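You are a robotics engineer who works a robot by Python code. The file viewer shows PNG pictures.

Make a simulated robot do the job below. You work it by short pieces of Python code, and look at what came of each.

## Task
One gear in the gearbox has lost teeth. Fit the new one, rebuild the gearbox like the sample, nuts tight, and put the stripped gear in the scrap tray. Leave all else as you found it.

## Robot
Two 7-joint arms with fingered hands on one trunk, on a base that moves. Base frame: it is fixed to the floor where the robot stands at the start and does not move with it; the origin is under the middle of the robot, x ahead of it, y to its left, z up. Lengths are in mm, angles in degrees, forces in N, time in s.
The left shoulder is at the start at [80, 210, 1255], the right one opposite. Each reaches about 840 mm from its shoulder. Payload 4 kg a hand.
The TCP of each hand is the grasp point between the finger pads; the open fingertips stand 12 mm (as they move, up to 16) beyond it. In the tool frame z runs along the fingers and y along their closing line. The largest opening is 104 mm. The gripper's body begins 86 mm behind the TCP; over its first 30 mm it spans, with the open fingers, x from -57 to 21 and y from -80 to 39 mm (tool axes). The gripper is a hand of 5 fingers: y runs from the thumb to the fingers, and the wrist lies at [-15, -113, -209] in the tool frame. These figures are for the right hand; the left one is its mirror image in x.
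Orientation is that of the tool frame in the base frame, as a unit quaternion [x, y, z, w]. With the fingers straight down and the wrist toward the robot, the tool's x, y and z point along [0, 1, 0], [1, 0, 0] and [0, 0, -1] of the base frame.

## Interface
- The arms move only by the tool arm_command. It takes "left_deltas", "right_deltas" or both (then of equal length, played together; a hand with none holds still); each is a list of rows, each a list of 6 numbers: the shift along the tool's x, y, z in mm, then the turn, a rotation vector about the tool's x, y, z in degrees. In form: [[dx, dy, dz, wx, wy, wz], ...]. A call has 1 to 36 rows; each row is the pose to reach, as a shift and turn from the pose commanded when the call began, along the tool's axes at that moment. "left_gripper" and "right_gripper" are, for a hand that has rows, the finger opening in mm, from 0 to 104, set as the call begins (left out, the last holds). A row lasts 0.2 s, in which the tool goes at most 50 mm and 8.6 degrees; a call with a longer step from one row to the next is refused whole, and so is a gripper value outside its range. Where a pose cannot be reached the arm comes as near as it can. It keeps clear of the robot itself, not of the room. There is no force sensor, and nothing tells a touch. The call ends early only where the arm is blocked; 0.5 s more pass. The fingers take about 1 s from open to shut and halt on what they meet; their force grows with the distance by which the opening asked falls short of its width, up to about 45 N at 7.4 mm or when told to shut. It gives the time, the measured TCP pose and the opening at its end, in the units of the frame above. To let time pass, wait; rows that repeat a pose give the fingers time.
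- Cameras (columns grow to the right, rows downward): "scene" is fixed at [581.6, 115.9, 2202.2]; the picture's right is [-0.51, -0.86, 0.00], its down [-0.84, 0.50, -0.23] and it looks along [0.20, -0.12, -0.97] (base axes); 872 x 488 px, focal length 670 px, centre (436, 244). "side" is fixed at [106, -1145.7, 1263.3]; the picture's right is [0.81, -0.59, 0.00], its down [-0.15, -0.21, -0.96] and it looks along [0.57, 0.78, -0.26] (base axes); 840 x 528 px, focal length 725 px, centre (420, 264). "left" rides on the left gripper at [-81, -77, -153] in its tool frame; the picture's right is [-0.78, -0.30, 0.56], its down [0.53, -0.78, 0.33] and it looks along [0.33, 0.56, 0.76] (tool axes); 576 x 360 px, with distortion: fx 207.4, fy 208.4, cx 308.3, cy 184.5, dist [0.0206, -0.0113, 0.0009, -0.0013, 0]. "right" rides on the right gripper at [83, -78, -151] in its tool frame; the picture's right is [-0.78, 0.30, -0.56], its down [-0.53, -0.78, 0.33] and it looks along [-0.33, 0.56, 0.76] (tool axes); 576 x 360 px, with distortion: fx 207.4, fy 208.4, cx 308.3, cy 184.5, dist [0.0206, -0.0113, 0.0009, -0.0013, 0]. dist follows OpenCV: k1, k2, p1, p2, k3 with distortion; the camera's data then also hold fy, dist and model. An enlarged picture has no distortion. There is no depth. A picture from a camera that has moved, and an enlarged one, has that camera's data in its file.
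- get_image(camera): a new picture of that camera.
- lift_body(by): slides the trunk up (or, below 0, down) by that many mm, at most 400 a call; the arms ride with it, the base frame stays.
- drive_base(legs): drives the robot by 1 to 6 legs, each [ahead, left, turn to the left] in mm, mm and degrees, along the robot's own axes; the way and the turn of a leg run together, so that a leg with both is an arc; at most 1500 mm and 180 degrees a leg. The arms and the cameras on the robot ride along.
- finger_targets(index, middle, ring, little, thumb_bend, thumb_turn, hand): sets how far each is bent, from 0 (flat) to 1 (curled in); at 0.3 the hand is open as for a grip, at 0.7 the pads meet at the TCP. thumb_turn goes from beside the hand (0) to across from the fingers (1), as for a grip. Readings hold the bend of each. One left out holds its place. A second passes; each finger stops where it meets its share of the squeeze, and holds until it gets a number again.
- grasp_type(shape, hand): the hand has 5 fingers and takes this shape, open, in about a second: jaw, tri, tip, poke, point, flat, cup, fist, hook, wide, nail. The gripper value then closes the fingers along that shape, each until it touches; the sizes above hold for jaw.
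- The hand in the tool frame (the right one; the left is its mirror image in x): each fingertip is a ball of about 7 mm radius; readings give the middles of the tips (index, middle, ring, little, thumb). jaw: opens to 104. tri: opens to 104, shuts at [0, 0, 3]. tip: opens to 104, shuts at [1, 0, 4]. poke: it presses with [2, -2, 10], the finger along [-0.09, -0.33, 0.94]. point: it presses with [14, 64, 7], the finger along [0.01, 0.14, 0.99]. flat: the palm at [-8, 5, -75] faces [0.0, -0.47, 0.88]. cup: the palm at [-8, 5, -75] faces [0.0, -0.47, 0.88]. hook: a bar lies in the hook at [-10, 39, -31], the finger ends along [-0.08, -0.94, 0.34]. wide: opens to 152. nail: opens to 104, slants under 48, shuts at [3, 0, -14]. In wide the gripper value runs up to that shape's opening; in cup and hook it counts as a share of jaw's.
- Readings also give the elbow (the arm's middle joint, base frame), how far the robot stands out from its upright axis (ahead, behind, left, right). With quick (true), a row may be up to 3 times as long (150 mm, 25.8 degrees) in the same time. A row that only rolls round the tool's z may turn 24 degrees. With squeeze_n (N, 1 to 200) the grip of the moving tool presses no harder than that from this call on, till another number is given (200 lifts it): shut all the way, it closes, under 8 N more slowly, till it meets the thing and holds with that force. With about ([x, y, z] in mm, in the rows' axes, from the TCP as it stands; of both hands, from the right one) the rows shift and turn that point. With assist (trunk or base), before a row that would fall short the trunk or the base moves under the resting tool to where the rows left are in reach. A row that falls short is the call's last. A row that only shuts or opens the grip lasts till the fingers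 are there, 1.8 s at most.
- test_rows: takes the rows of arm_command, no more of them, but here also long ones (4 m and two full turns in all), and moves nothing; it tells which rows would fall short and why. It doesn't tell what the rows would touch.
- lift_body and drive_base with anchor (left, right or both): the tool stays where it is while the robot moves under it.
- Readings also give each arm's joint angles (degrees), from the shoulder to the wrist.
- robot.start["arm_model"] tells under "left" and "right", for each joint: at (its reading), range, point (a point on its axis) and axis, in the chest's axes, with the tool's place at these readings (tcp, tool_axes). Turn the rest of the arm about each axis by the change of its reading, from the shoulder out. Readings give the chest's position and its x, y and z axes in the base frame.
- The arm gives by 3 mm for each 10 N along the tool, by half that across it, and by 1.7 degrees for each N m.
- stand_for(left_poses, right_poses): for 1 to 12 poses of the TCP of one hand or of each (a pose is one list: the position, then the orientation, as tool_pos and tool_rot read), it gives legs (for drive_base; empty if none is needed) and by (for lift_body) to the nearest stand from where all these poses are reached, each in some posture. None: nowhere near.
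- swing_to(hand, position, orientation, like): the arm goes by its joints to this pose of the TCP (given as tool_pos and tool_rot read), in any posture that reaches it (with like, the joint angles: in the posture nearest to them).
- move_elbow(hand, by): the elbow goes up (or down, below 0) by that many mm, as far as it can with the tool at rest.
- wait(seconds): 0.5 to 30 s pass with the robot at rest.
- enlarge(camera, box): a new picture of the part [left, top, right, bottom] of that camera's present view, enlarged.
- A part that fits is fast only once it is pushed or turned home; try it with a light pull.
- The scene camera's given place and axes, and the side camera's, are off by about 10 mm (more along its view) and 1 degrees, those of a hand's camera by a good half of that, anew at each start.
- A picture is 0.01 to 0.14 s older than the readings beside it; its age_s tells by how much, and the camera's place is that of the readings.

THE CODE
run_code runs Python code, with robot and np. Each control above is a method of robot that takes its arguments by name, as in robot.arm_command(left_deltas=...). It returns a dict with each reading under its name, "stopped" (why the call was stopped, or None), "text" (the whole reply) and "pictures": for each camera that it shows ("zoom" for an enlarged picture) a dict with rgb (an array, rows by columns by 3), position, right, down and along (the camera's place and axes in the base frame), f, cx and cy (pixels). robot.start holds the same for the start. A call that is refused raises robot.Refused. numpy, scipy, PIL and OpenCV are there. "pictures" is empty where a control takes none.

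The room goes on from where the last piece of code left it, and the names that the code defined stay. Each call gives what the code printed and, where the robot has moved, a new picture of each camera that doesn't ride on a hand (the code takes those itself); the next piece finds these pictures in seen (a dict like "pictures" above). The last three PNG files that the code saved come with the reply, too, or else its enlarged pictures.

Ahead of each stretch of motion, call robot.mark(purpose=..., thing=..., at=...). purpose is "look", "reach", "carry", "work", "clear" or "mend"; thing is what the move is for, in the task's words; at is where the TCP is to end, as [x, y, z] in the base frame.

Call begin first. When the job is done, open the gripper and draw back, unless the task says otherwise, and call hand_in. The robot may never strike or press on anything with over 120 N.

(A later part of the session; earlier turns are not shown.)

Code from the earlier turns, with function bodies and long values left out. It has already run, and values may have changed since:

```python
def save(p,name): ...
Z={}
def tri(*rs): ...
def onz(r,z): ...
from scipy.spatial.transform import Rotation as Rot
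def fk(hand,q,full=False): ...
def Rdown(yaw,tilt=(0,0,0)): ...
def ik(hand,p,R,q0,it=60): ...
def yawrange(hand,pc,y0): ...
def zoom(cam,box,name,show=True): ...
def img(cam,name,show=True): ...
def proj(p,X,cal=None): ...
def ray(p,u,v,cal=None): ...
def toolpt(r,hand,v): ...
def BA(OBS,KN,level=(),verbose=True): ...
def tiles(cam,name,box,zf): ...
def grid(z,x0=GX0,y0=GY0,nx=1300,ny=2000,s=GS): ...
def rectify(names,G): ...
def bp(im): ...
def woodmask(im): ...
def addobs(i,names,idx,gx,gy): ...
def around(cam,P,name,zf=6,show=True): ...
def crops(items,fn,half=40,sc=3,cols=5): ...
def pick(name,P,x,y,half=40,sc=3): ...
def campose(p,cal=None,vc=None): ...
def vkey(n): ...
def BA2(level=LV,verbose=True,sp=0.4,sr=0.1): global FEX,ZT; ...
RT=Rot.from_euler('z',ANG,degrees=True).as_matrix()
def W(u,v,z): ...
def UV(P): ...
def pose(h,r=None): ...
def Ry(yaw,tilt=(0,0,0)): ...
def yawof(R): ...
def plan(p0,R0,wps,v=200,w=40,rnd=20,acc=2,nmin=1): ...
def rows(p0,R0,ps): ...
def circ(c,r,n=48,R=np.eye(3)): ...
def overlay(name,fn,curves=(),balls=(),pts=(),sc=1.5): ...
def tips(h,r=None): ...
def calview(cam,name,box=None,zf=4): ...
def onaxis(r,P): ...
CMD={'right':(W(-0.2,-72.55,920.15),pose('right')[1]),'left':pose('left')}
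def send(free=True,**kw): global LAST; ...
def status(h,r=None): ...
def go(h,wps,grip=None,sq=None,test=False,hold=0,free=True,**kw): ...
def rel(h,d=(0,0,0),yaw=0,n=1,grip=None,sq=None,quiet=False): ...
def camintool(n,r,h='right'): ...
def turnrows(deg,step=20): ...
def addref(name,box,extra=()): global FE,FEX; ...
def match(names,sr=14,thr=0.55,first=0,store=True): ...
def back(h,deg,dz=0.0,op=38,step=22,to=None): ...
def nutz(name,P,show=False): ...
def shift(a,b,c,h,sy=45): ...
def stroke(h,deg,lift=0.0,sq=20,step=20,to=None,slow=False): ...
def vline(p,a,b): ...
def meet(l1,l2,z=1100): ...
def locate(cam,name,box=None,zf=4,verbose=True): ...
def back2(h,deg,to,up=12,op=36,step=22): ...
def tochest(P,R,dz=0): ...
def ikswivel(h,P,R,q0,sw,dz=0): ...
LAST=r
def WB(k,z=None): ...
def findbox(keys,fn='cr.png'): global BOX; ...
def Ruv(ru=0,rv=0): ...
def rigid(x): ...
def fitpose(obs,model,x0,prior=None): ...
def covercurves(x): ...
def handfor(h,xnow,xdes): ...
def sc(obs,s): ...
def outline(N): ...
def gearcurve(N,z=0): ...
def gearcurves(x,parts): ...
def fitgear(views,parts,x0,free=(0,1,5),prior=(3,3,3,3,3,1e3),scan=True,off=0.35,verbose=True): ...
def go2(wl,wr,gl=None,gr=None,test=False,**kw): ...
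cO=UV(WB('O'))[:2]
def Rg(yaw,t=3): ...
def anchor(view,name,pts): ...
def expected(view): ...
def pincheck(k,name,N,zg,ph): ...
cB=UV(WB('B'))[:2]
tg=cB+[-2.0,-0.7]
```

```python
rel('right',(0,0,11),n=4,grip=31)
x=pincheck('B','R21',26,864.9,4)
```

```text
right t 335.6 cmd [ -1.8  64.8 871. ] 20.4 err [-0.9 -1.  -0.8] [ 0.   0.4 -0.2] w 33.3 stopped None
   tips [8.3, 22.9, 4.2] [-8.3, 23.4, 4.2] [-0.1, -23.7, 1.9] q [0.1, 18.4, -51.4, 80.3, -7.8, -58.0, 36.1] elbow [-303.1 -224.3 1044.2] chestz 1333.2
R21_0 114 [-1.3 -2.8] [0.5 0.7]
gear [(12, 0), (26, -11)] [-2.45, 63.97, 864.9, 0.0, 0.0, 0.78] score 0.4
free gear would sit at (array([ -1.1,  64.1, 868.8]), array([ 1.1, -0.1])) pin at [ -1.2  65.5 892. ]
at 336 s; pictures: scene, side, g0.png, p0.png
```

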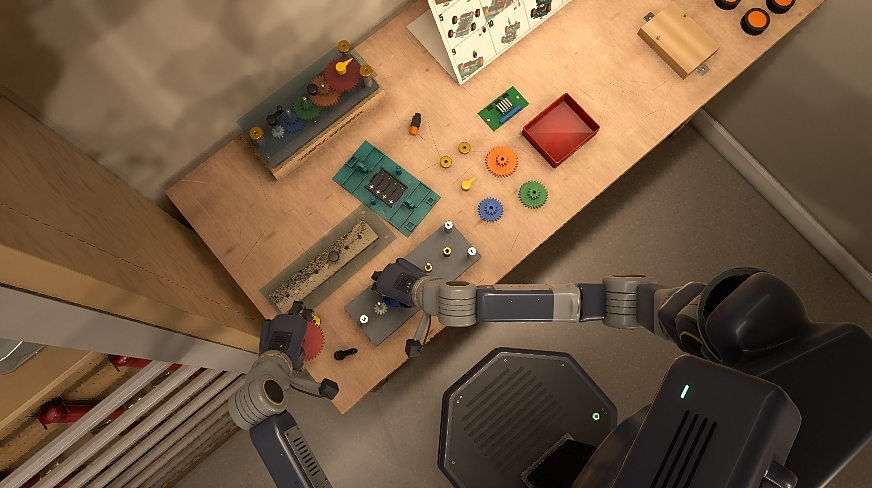

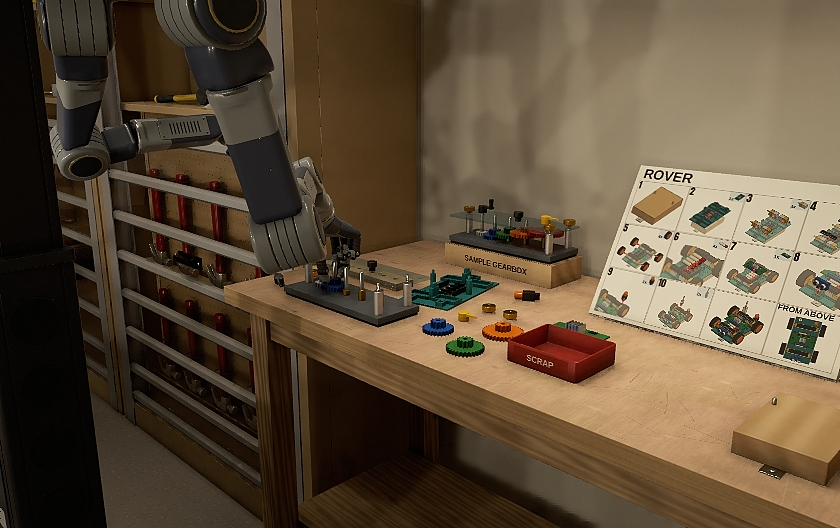

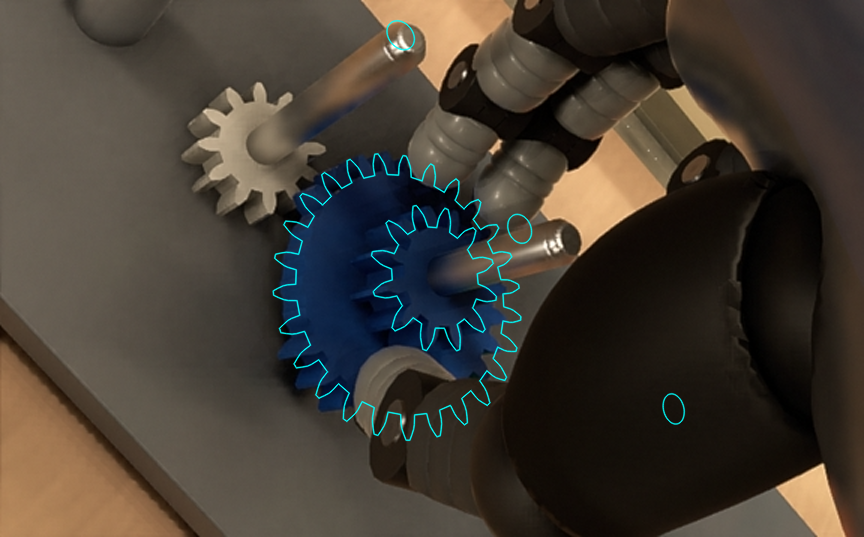

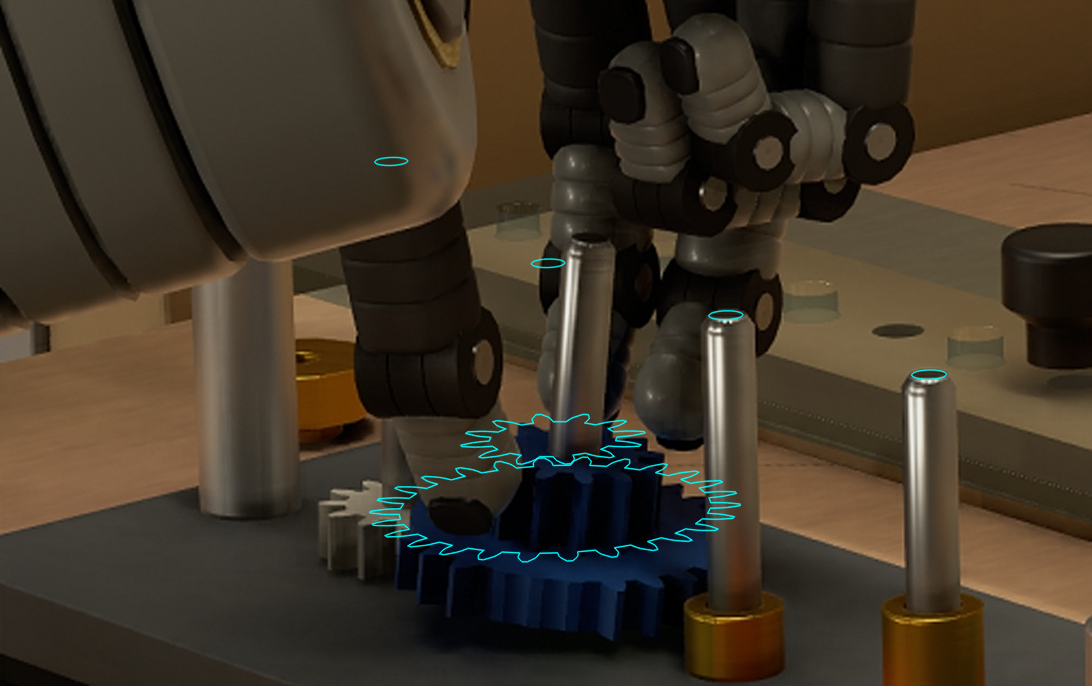

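```python
top,e=tri(ray('g0',569/1.5,239/1.5),ray('p0',590/1.3,239/1.3)); print('pin top',UV(top),e)
mid,e=tri(ray('g0',448/1.5,276/1.5),ray('p0',577/1.3,456/1.3)); print('pin at pinion top',UV(mid),e)
d=(top-mid)/np.linalg.norm(top-mid); dd=d@RT; print('dir',np.round(dd,3).tolist(),'lower end',UV(top-66.5*d),'at base top',UV(top-d*(top[2]-836.9)/d[2]))
x0=np.r_[UV(mid),-np.degrees(np.arcsin(dd[1])),np.degrees(np.arcsin(dd[0])),4]
xt=fitgear(['g0','p0'],[(12,0),(26,-11)],x0,free=(0,1,2,3,4,5),scan=14,prior=(1,1,1,1.5,1.5,100))
overlay('g0','g0.png',gearcurves(xt,[(12,0),(26,-11)]),sc=1.5); overlay('p0','p0.png',gearcurves(xt,[(12,0),(26,-11)]),sc=1.3)
findbox(['O','SB'],'cr.png') if False else None
```

```text
pin top [  1.9  59.  896.5] [0.0, 0.0]
pin at pinion top [  0.8  61.8 862.3] [0.5, 0.5]
dir [0.032, -0.081, 0.996] lower end [ -0.2  64.4 830.2] at base top [  0.   63.9 836.9]
gear [(12, 0), (26, -11)] [0.6, 62.54, 862.0, 5.25, 2.1, -1.25] score 0.449
at 336 s; pictures: g0.png, p0.png
```

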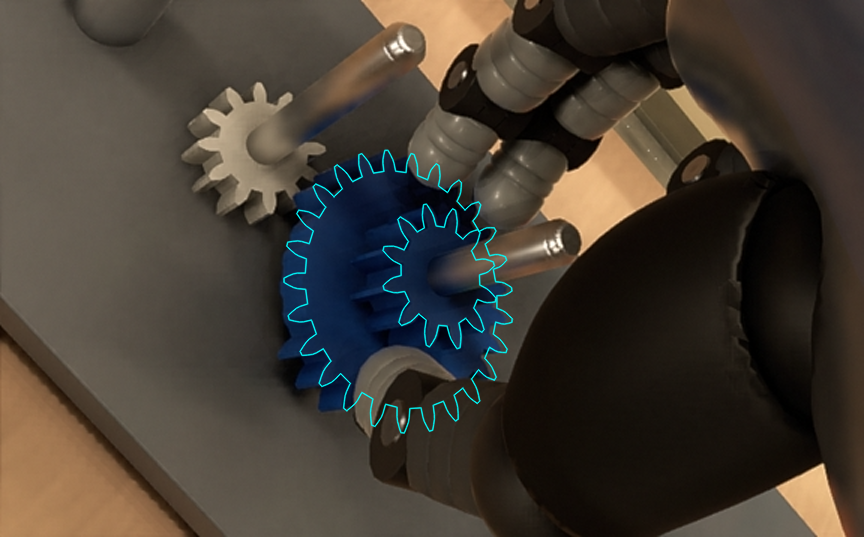

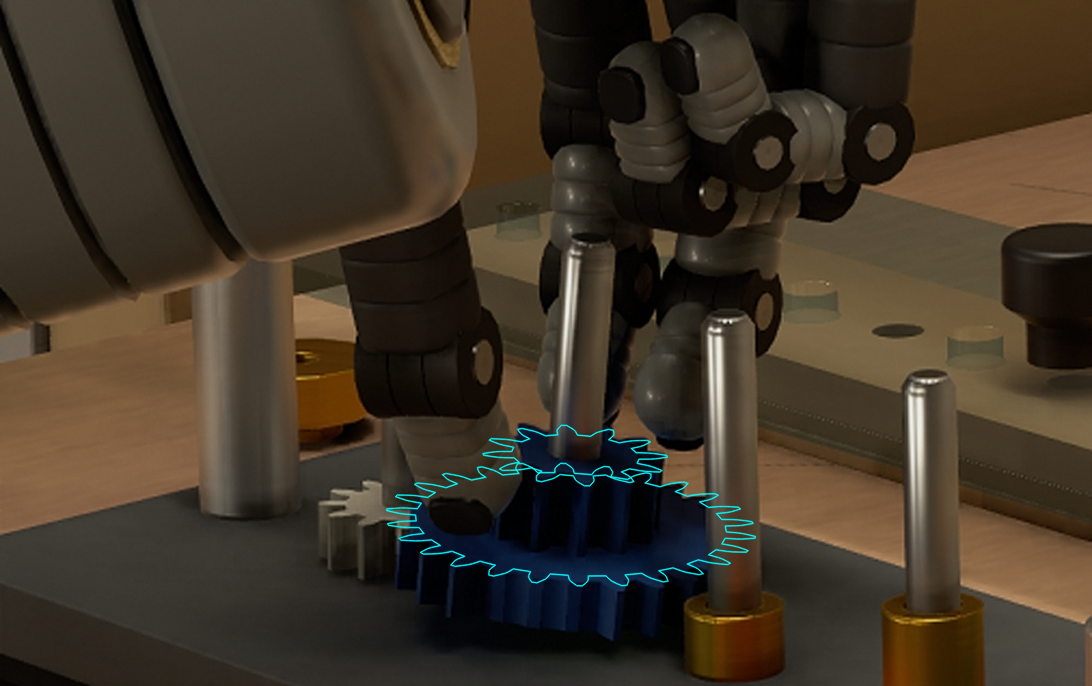

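```python
def graspfor(x,yawrel=15,up=2.6):
    o,R=rigid(np.r_[x[:5],0]); Rt=R@RT.T; Rh=Rt@Rg(x[5]+yawrel)
    off=Rt@(RT@Rot.from_euler('z',x[5]+yawrel-15,degrees=True).apply([-1.5,-0.4,up]))
    return o+off,Rh
xt=np.array([0.6,62.3,862.0,5.6,2.1,-1.3])
pg,Rh=graspfor(xt); print(UV(pg))
go('right',[(pg+[0,0,6],Rh,20),(pg+RT@[0.6,0.6,0],Rh,20)],grip=27.5,w=15,rnd=0,free=False)
locate('right','R22'); print('expected',expected('R22'),xt)
around('right',W(*xt[:3]),'g0',3.2,False); Z['g0']['view']='R22'; around('side',WB('B',880),'p0',10,False)
overlay('g0','g0.png',gearcurves(xt,[(12,0),(26,-11)]),sc=1.5); overlay('p0','p0.png',gearcurves(xt,[(12,0)]),tips('right'),sc=1.3)
```

```text
[ -0.8  61.7 864.6]
right t 337.1 cmd [ -0.2  62.3 864.6] 13.4 err [-0.2  0.3 -0.7] [0.1 0.1 0.2] w 27.1 stopped None
   tips [7.8, 19.8, 4.0] [-7.1, 21.3, 4.1] [-0.5, -21.5, 2.4] q [0.3, 17.0, -49.0, 79.5, -7.3, -55.7, 41.9] elbow [-307.8 -225.9 1043.8] chestz 1333.2
R22_0 129 [-0.4 -1.7] [0.5 0.8]
R22 n 129 corr [1.21, 0.13, -0.62, 0.05, 0.1, 0.03] med 0.047
expected (array([  1.4,  62.8, 862.7]), array([6.7, 1.7])) [  0.6  62.3 862.    5.6   2.1  -1.3]
at 337 s; pictures: scene, side, g0.png, p0.png
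```

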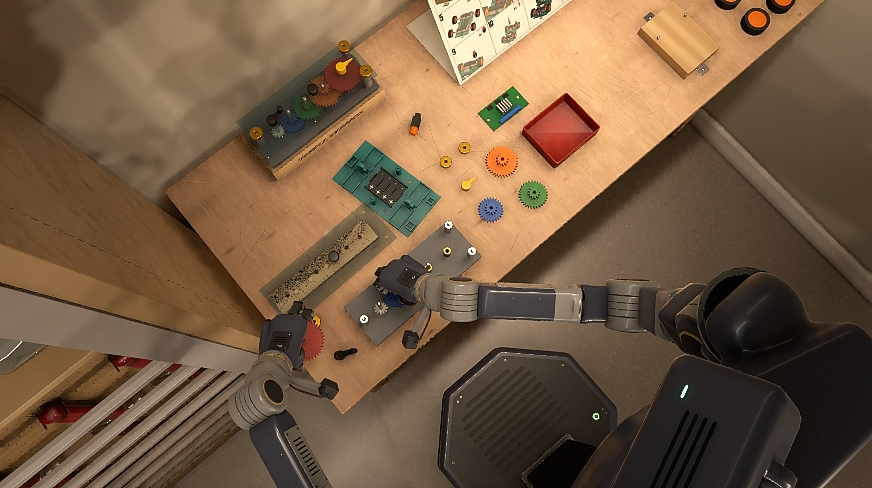

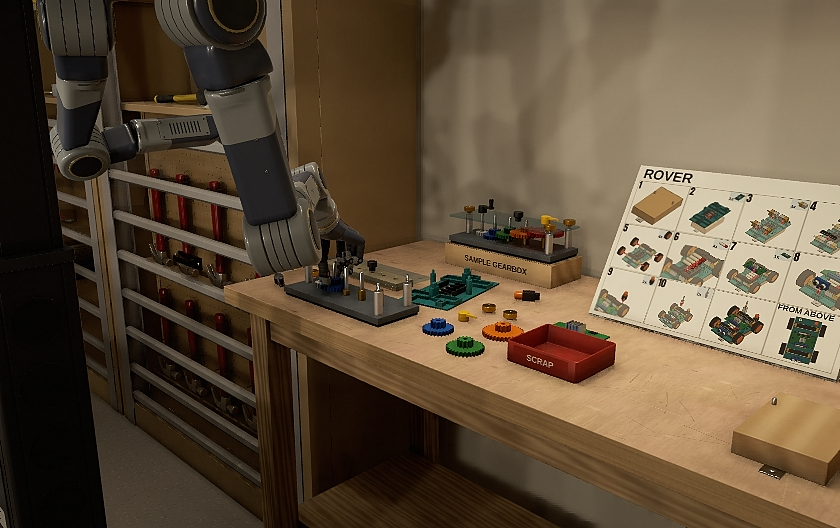

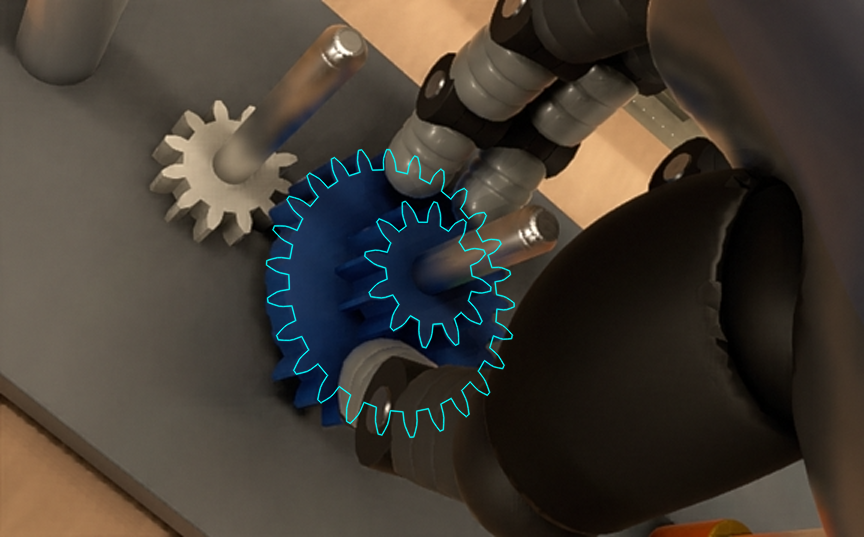

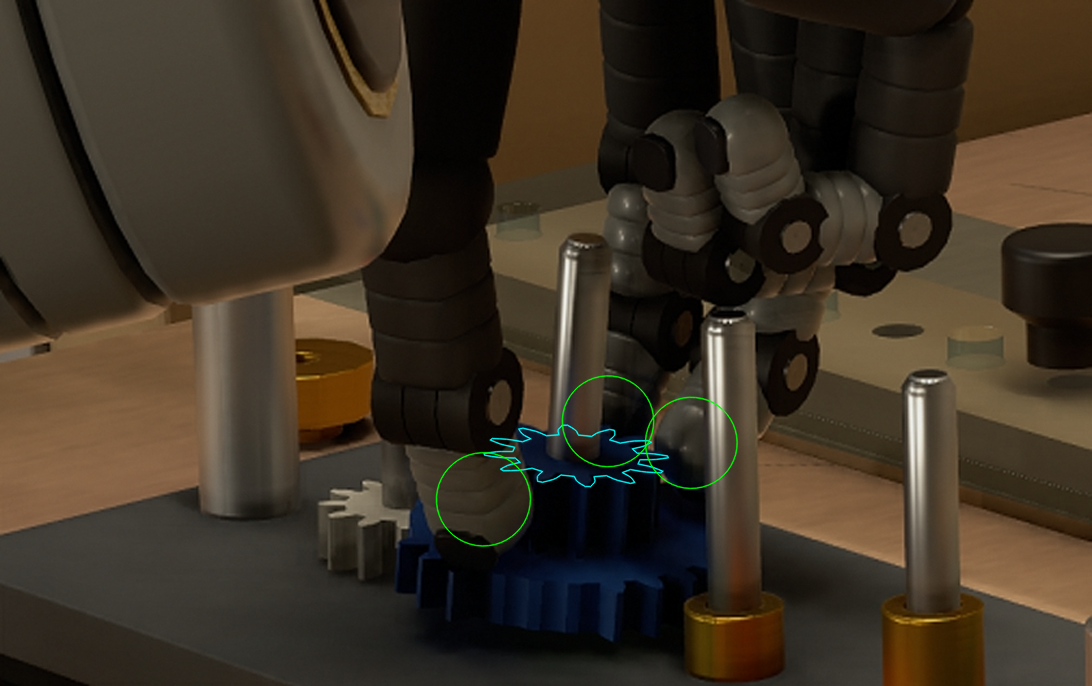

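```python
rel('right',grip=20.5,sq=20)
locate('right','R23',verbose=False); e,t=expected('R23'); print(e,t)
if LAST['right_fingertips'][4][1]>-19.5:
    xnow=np.r_[e,5.3,1.5,-1.3]
    w1=handfor('right',xnow,np.r_[cB[0]+0.2,cB[1]-0.2,866.5,0,0,-1.3])
    go('right',[w1],v=10,w=8,free=False)
    x=pincheck('B','R24',26,866.5,-1.3)
```

```text
right t 338.0 cmd [ -0.2  62.3 864.6] 13.4 err [-0.7 -0.2 -0.6] [0.1 0.1 0.2] w 21.9 stopped None
   tips [8.8, 15.8, 2.4] [-9.5, 16.0, 2.2] [0.0, -16.2, 1.9] q [0.3, 16.9, -49.0, 79.6, -7.2, -55.8, 41.8] elbow [-311.9 -227.6 1041.6] chestz 1333.2
R23_0 127 [-0.3 -1.5] [0.4 0.7]
[  0.9  62.3 862.8] [6.7 1.8]
right t 339.5 cmd [ -2.1  65.4 868.2] 13.7 err [ 0.1 -0.6  0.1] [ 0.1 -0.1 -0. ] w 20.6 stopped None
   tips [8.7, 17.3, 4.0] [-8.7, 16.7, 4.6] [-0.1, -16.4, 2.3] q [-2.7, 19.6, -51.9, 78.8, -11.9, -61.1, 46.5] elbow [-297.8 -223.9 1047.7] chestz 1333.1
R24_0 123 [-0.4 -1.8] [0.5 0.6]
gear [(12, 0), (26, -11)] [-1.27, 66.21, 866.5, 0.0, 0.0, -0.64] score 0.455
free gear would sit at (array([ -0.7,  65.8, 866.5]), array([1.5, 0. ])) pin at [ -1.2  65.5 892. ]
at 340 s; pictures: scene, side, g0.png, p0.png
```

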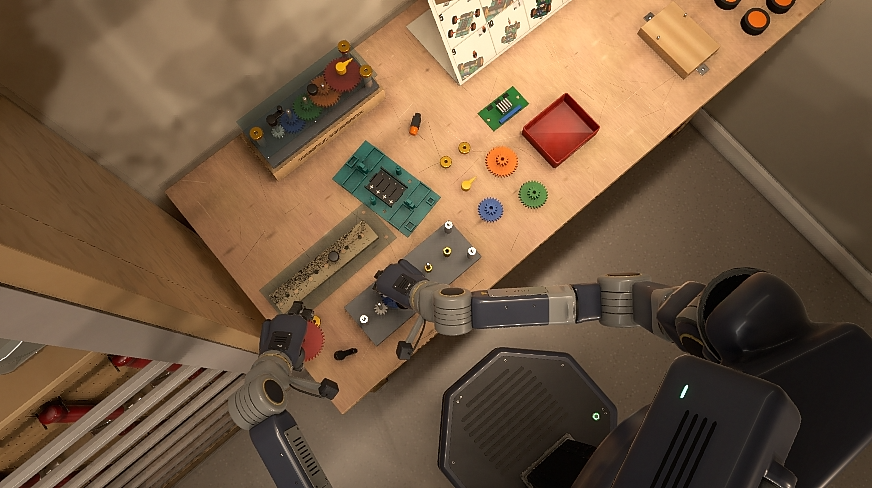

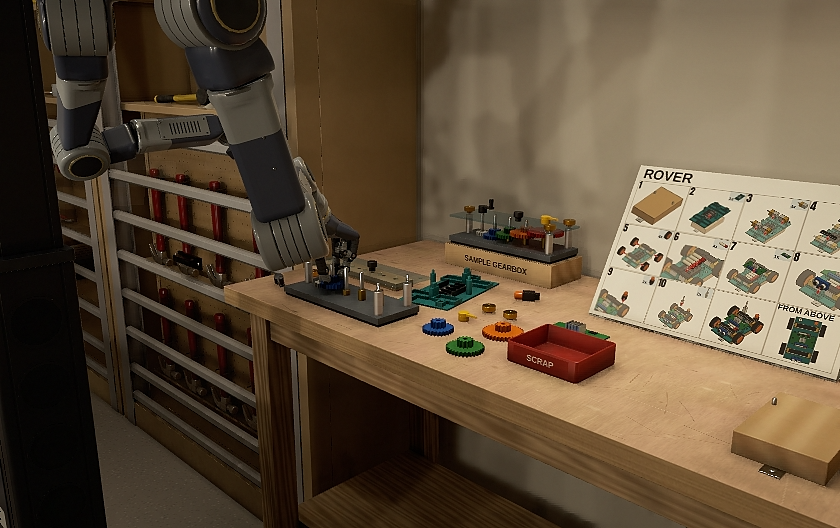

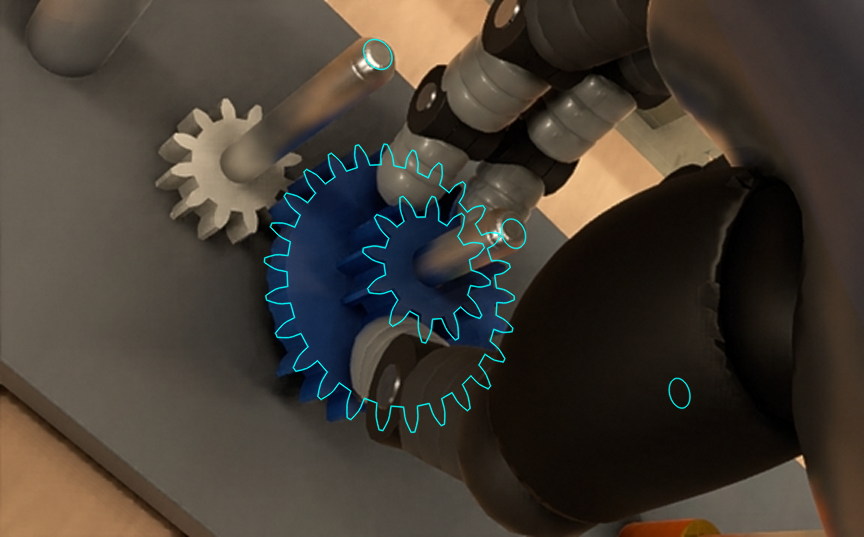

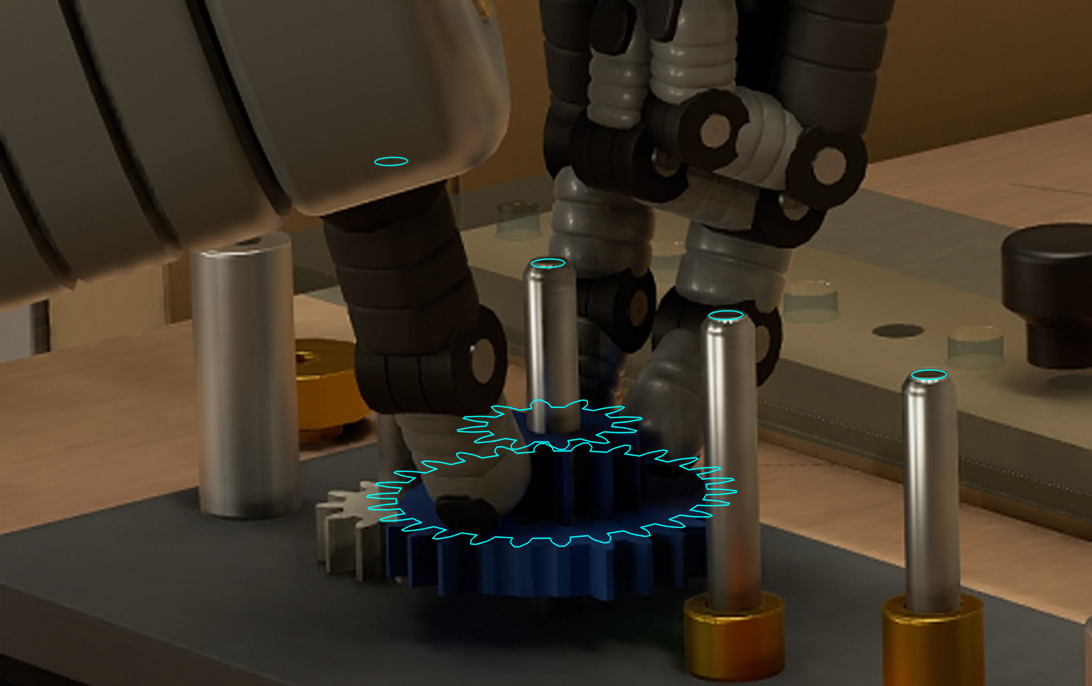

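```python
robot.mark(purpose='carry',thing='stripped gear',at=W(62,-450,846).tolist())
rel('right',(-0.2,-0.1,8),n=3)
x=pincheck('B','R25',26,874,-0.6)
```

```text
right t 340.7 cmd [ -2.3  65.3 876.2] 13.7 err [-0.7 -0.4 -0.9] [ 0.1 -0.1 -0. ] w 21.8 stopped None
   tips [8.7, 17.3, 4.0] [-7.7, 18.2, 3.3] [0.0, -17.3, 3.5] q [-2.5, 19.7, -51.7, 80.2, -11.5, -62.3, 45.8] elbow [-295.7 -224.7 1050.6] chestz 1333.1
R25_0 125 [0.1 1.2] [0.5 0.5]
gear [(12, 0), (26, -11)] [-2.17, 66.08, 874.0, 0.0, 0.0, -0.69] score 0.485
free gear would sit at (array([ -1.3,  65.3, 873.8]), array([1.5, 0. ])) pin at [ -1.2  65.5 892. ]
at 341 s; pictures: scene, side, g0.png, p0.png
```

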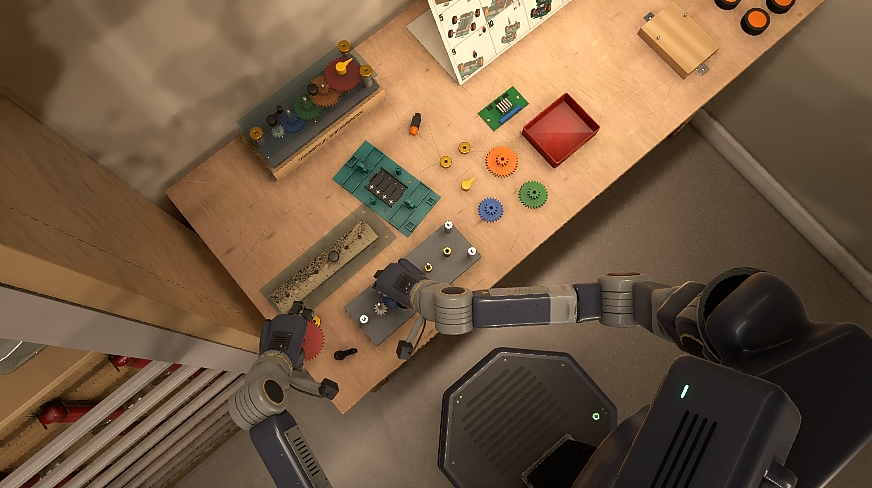

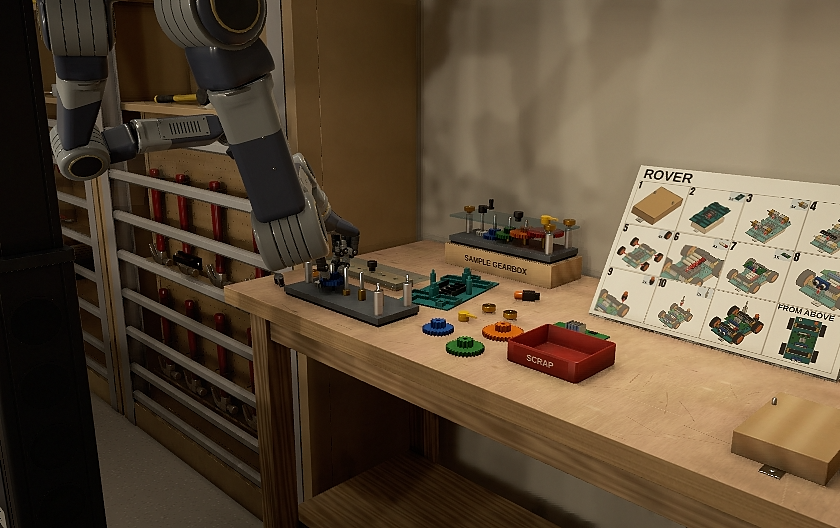

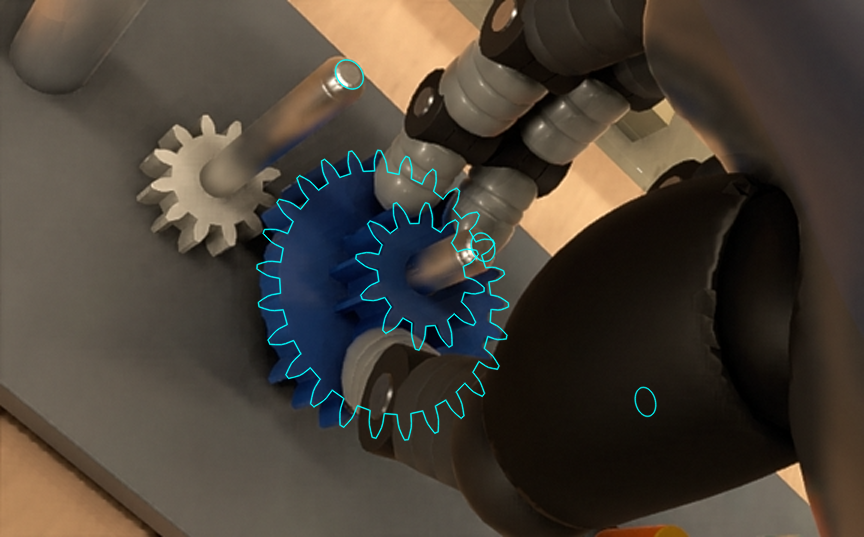

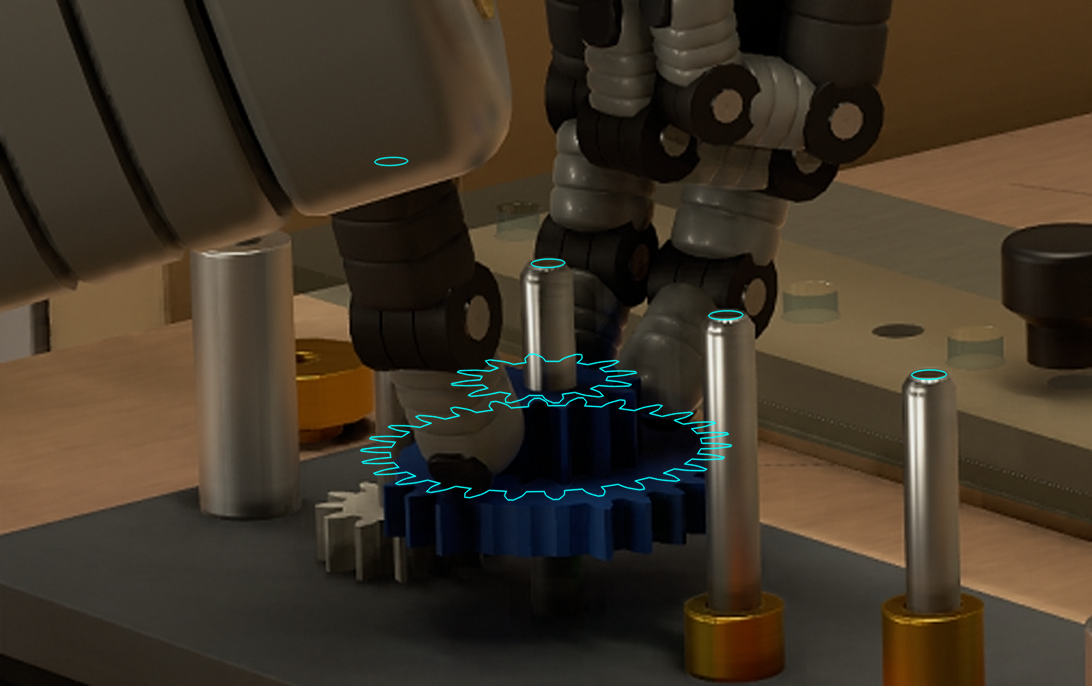

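```python
p,R=CMD['right']; p=p+RT@[0.4,0,0]
go('right',[(p+[0,0,42],R,30),(p+[0,0,64],R,70)],free=False,rnd=0)
around('side',WB('B',880),'p0',7,False); overlay('p0','p0.png',[circ(WB(j),2.5) for j in 'IBGO'],sc=1.2)
zoom('scene',[505,85,615,175],'t1'); zoom('side',[495,310,625,392],'t2')
```

```text
right t 343.1 cmd [ -1.9  65.3 940.2] 13.7 err [-1.4  0.8 -0.4] [ 0.1 -0.1 -0. ] w 20.7 stopped None
   tips [8.7, 17.3, 4.0] [-9.0, 17.8, 4.4] [0.0, -17.3, 3.5] q [-3.6, 23.2, -49.9, 89.2, -7.9, -73.5, 42.6] elbow [-278.8 -220.2 1050.6] chestz 1333.1
at 343 s; pictures: scene, side, p0.png, t1.png, t2.png
```

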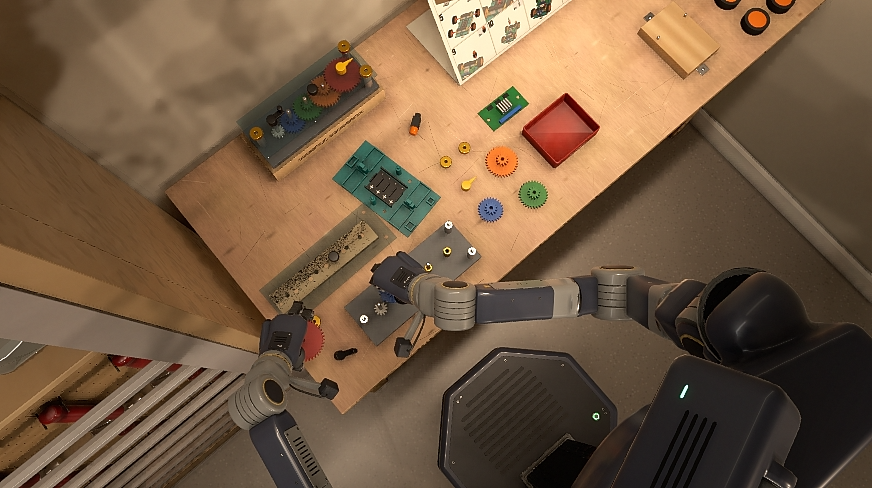

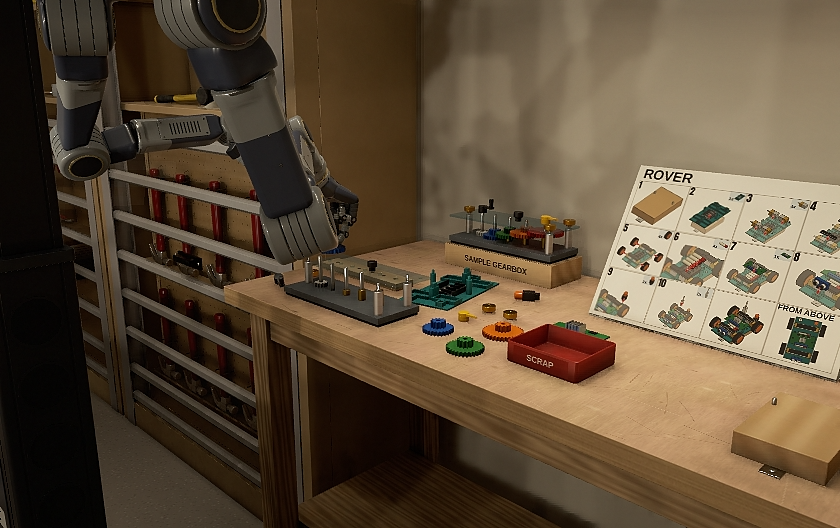

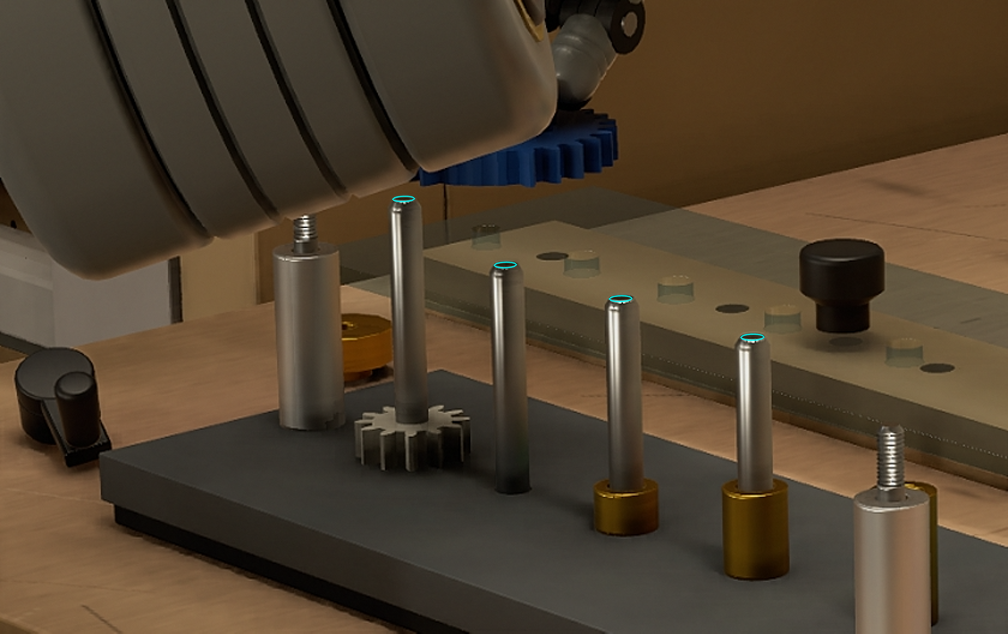

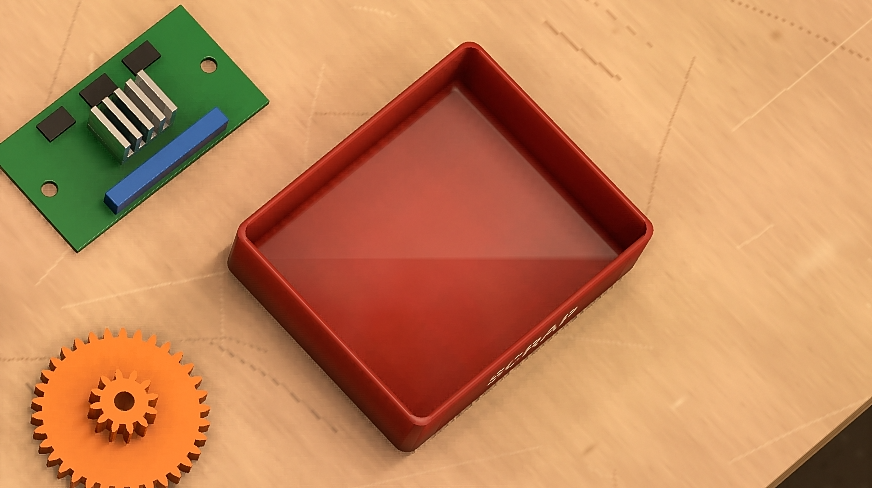

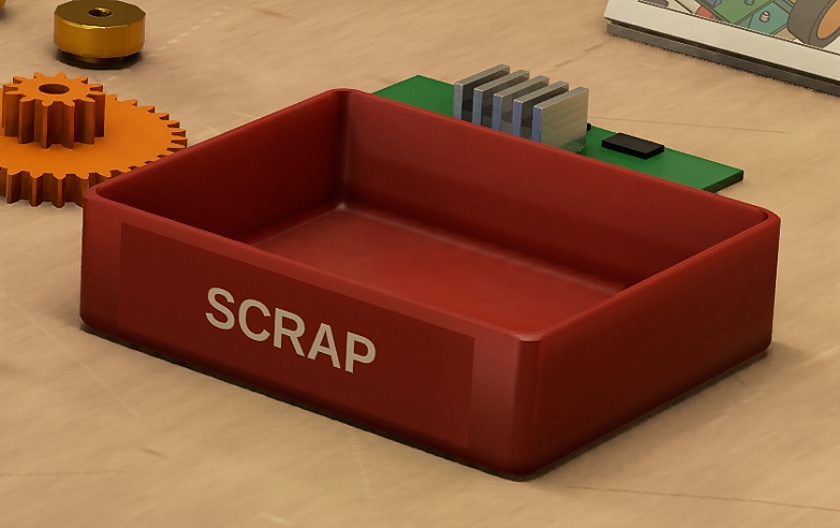

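```python
a,e=tri(ray('t1',649,231),ray('t2',530,338)); b,e2=tri(ray('t1',240,229),ray('t2',343,90)); print(UV(a),e,UV(b),e2)
print('floor',onaxis(ray('t2',343,208),b+RT@[-3,-3,0]))
cT=UV((a+b)/2)[:2]; print(cT)
zf=822.5; cT=cT+[-3,6]
go('right',[(W(10,-150,950),Rg(10)),(W(cT[0]-3,cT[1]+25,935),Rg(3)),(W(*cT,890),Rg(0),150),(W(*cT,zf+19+3.5),Rg(0),80)],rnd=30,v=240)
around('side',W(*cT,850),'a',6); around('right',W(*cT,835),'b',2.5)
```

```text
[  -4.8 -500.9  853.1] [0.3, 0.3] [ 100.  -376.9  853.7] [0.5, 0.5]
floor (np.float64(822.9428722493872), np.float64(-0.2963573588425909))
[  47.6 -438.9]
right t 346.5 cmd [  44.6 -432.7  845.4] 0.1 err [0.  0.8 1.6] [-0.1  0.1  0.2] w 18.4 stopped None
   tips [8.7, 17.3, 4.0] [-9.0, 17.8, 4.4] [0.0, -17.3, 3.5] q [50.3, 20.9, -18.8, 66.7, 32.4, -54.4, -42.5] elbow [-334.4 -287.3 1044.7] chestz 1335.2
at 347 s; pictures: scene, side, a.png, b.png
```

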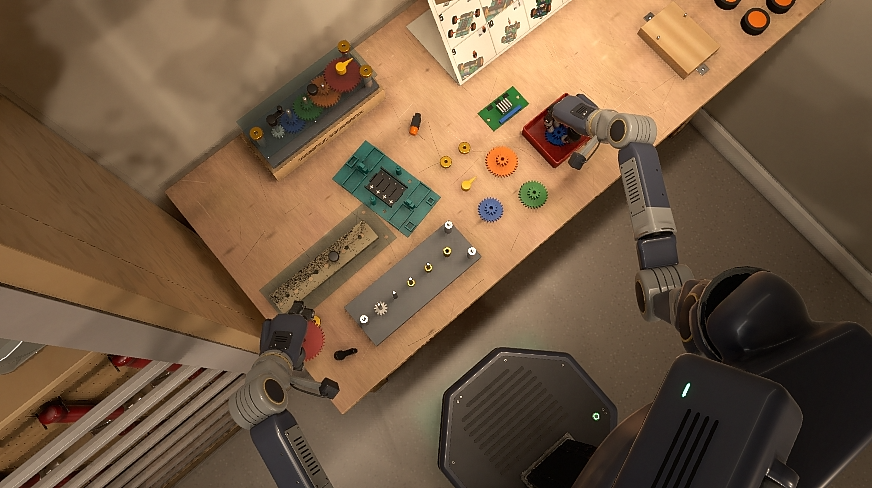

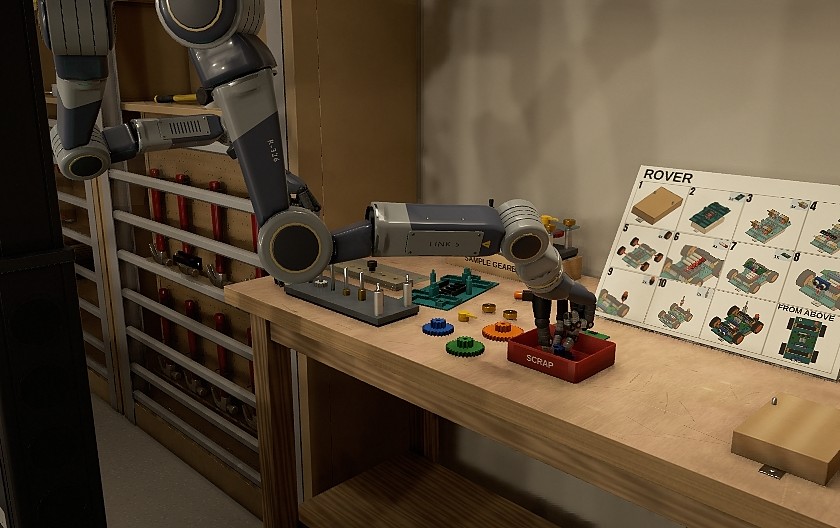

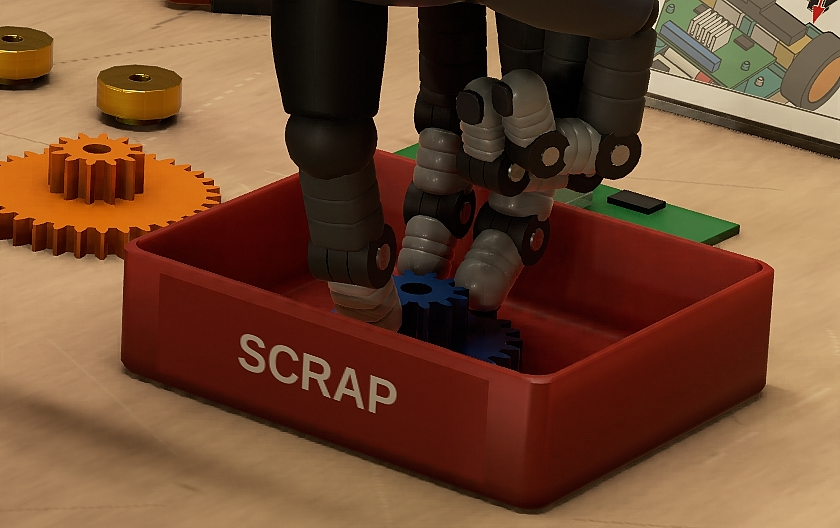

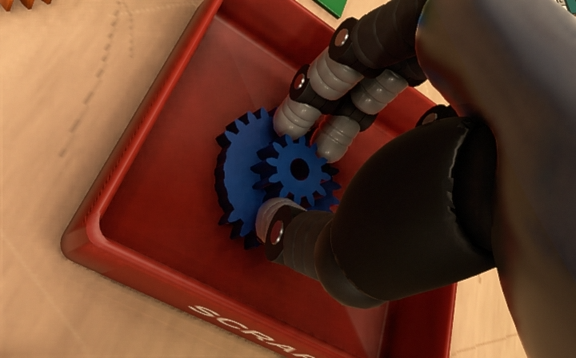

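```python
findbox(['I','B','G','O'],'cr0.png')
around('scene',WB((0,85,850)),'g1',8,False)
xw=fitgear(['g1'],[(12,0)],np.r_[UV(WB('I'))[:2],845.9,0,0,0])
GP={}
for k,N,c in (('B',26,(14.2,-208.7)),('G',30,(-12,-299)),('O',34,(80,-299.5))):
    around('scene',W(*c,835),'gs'+k,8,False)
    x=fitgear(['gs'+k],[(12,0)],np.r_[c,838.3,0,0,0]); 
    x=fitgear(['gs'+k],[(12,0),(N,-11)],x,scan=180,free=(5,)); x=fitgear(['gs'+k],[(12,0),(N,-11)],x,scan=False); GP[k]=x
    overlay('gs'+k,'gs'+k+'.png',gearcurves(x,[(12,0),(N,-11)]),sc=1)
```

```text
I [ -1.2 103.5 901. ] 172
B [ -1.1  65.4 892. ] 230
G [ -0.8  23.5 892. ] 227
O [ -1.  -22.5 892. ] 222
BOX [-0.94, 0.45, 0.14] res [0.02, -0.01, 0.04, 0.06, -0.2, -0.05, 0.08, 0.0]
gear [(12, 0)] [-1.14, 103.41, 845.9, 0.0, 0.0, -9.24] score 0.963
gear [(12, 0)] [13.62, -208.64, 838.3, 0.0, 0.0, 3.68] score 0.768
gear [(12, 0), (26, -11)] [13.62, -208.64, 838.3, 0.0, 0.0, -26.31] score 0.799
gear [(12, 0), (26, -11)] [13.48, -208.46, 838.3, 0.0, 0.0, -26.31] score 0.829
gear [(12, 0)] [-14.2, -297.15, 838.3, 0.0, 0.0, 7.31] score 0.229
gear [(12, 0), (30, -11)] [-14.2, -297.15, 838.3, 0.0, 0.0, -82.73] score 0.194
gear [(12, 0), (30, -11)] [-15.15, -297.3, 838.3, 0.0, 0.0, -84.62] score 0.224
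gear [(12, 0)] [79.41, -299.29, 838.3, 0.0, 0.0, -0.52] score 0.775
gear [(12, 0), (34, -11)] [79.41, -299.29, 838.3, 0.0, 0.0, -0.48] score 0.75
gear [(12, 0), (34, -11)] [79.25, -299.07, 838.3, 0.0, 0.0, -0.51] score 0.797
at 347 s; pictures: gsB.png, gsG.png, gsO.png
```

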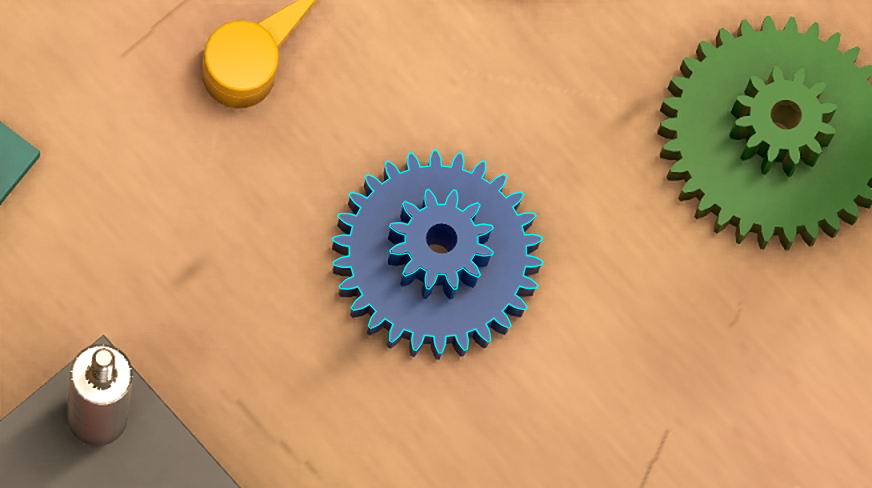

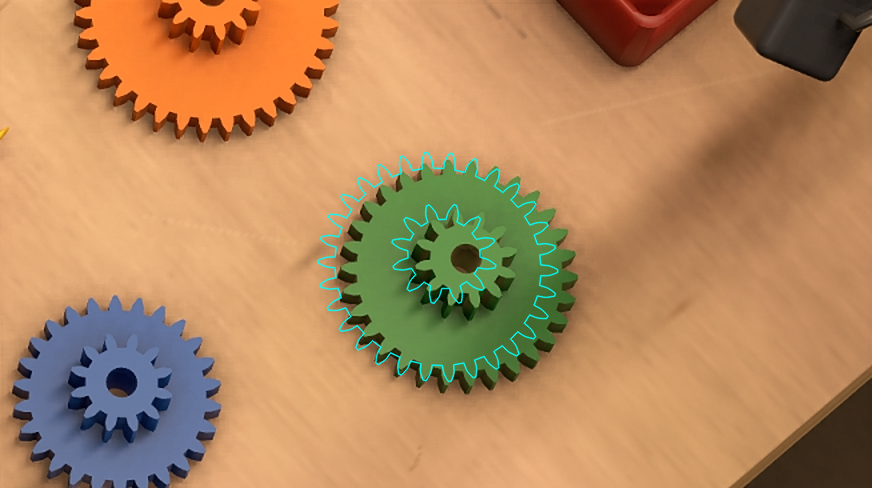

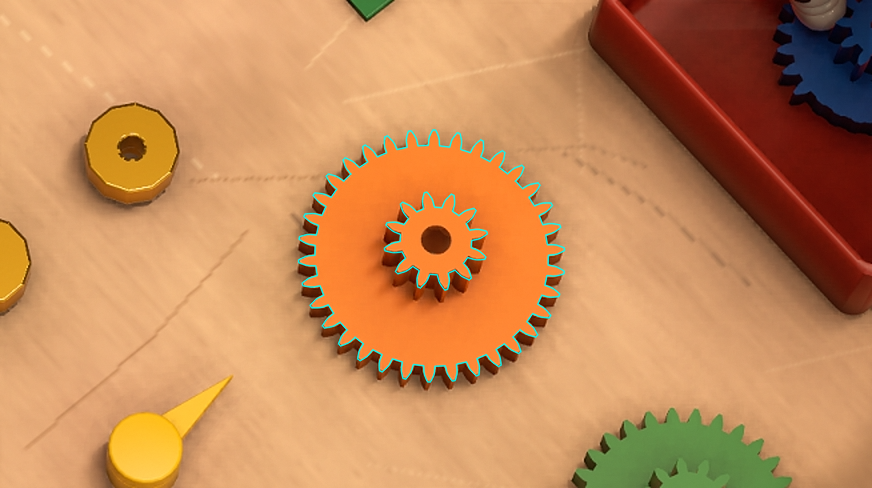

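```python
c=UV(onz(ray('gsG',466,258),838.3))[:2]
x=fitgear(['gsG'],[(12,0)],np.r_[c,838.3,0,0,0]); x=fitgear(['gsG'],[(12,0),(30,-11)],x,scan=60,free=(5,)); GP['G']=fitgear(['gsG'],[(12,0),(30,-11)],x,scan=False)
robot.mark(purpose='clear',thing='stripped gear',at=W(*cT,890).tolist())
rel('right',(0,0,-1),n=1,quiet=True) if False else None
rel('right',grip=29,quiet=True)
xg=GP['B'].copy(); xg[5]=3.69
pg,Rh=graspfor(xg,up=2.3)
robot.mark(purpose='reach',thing='new gear',at=pg.tolist())
go('right',[(W(*cT,900),Rg(2),150),(W(20,-240,905),Rh),(pg+[0,0,45],Rh,150),(pg+[0,0,16],Rh,70)],rnd=20,v=220)
def hovercheck(name,x,N,fn='g0'):
    locate('right',name,box=[0,0,420,360]); around('right',W(*x[:3]),fn,3.2,False); Z[fn]['view']=name
    xx=fitgear([fn],[(12,0),(N,-11)],x,scan=6); e,t=expected(name); print('hand centre',e,t,'offset',e-xx[:3])
    overlay(fn,fn+'.png',gearcurves(xx,[(12,0),(N,-11)]),tips('right'),sc=1.5); return xx,e
xx,e=hovercheck('R26',GP['B'],26)
```

```text
gear [(12, 0)] [-19.96, -300.89, 838.3, 0.0, 0.0, -0.79] score 0.768
gear [(12, 0), (30, -11)] [-19.96, -300.89, 838.3, 0.0, 0.0, -0.69] score 0.751
gear [(12, 0), (30, -11)] [-20.11, -300.66, 838.3, 0.0, 0.0, -0.67] score 0.804
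right t 351.1 cmd [  12.3 -208.8  856.1] 18.6 err [ 1.1  0.7 -1.9] [ 0.   0.1 -0.2] w 28.2 stopped None
   tips [8.4, 21.9, 4.5] [-8.6, 20.9, 4.3] [1.2, -23.3, 2.6] q [39.1, 1.8, -30.0, 89.5, 22.0, -56.3, -34.0] elbow [-394.2 -213.1 1032.3] chestz 1333.3
R26_0 46 [ 0.  -0.4] [0.3 0.8]
R26 n 46 corr [-0.48, -0.58, 0.28, 0.08, 0.05, 0.04] med 0.043
gear [(12, 0), (26, -11)] [13.49, -208.45, 838.3, 0.0, 0.0, -26.21] score 0.667
hand centre [  13.2 -207.4  853.8] [ 1.1 -0.3] offset [-0.3  1.  15.5]
at 351 s; pictures: scene, side, g0.png
```

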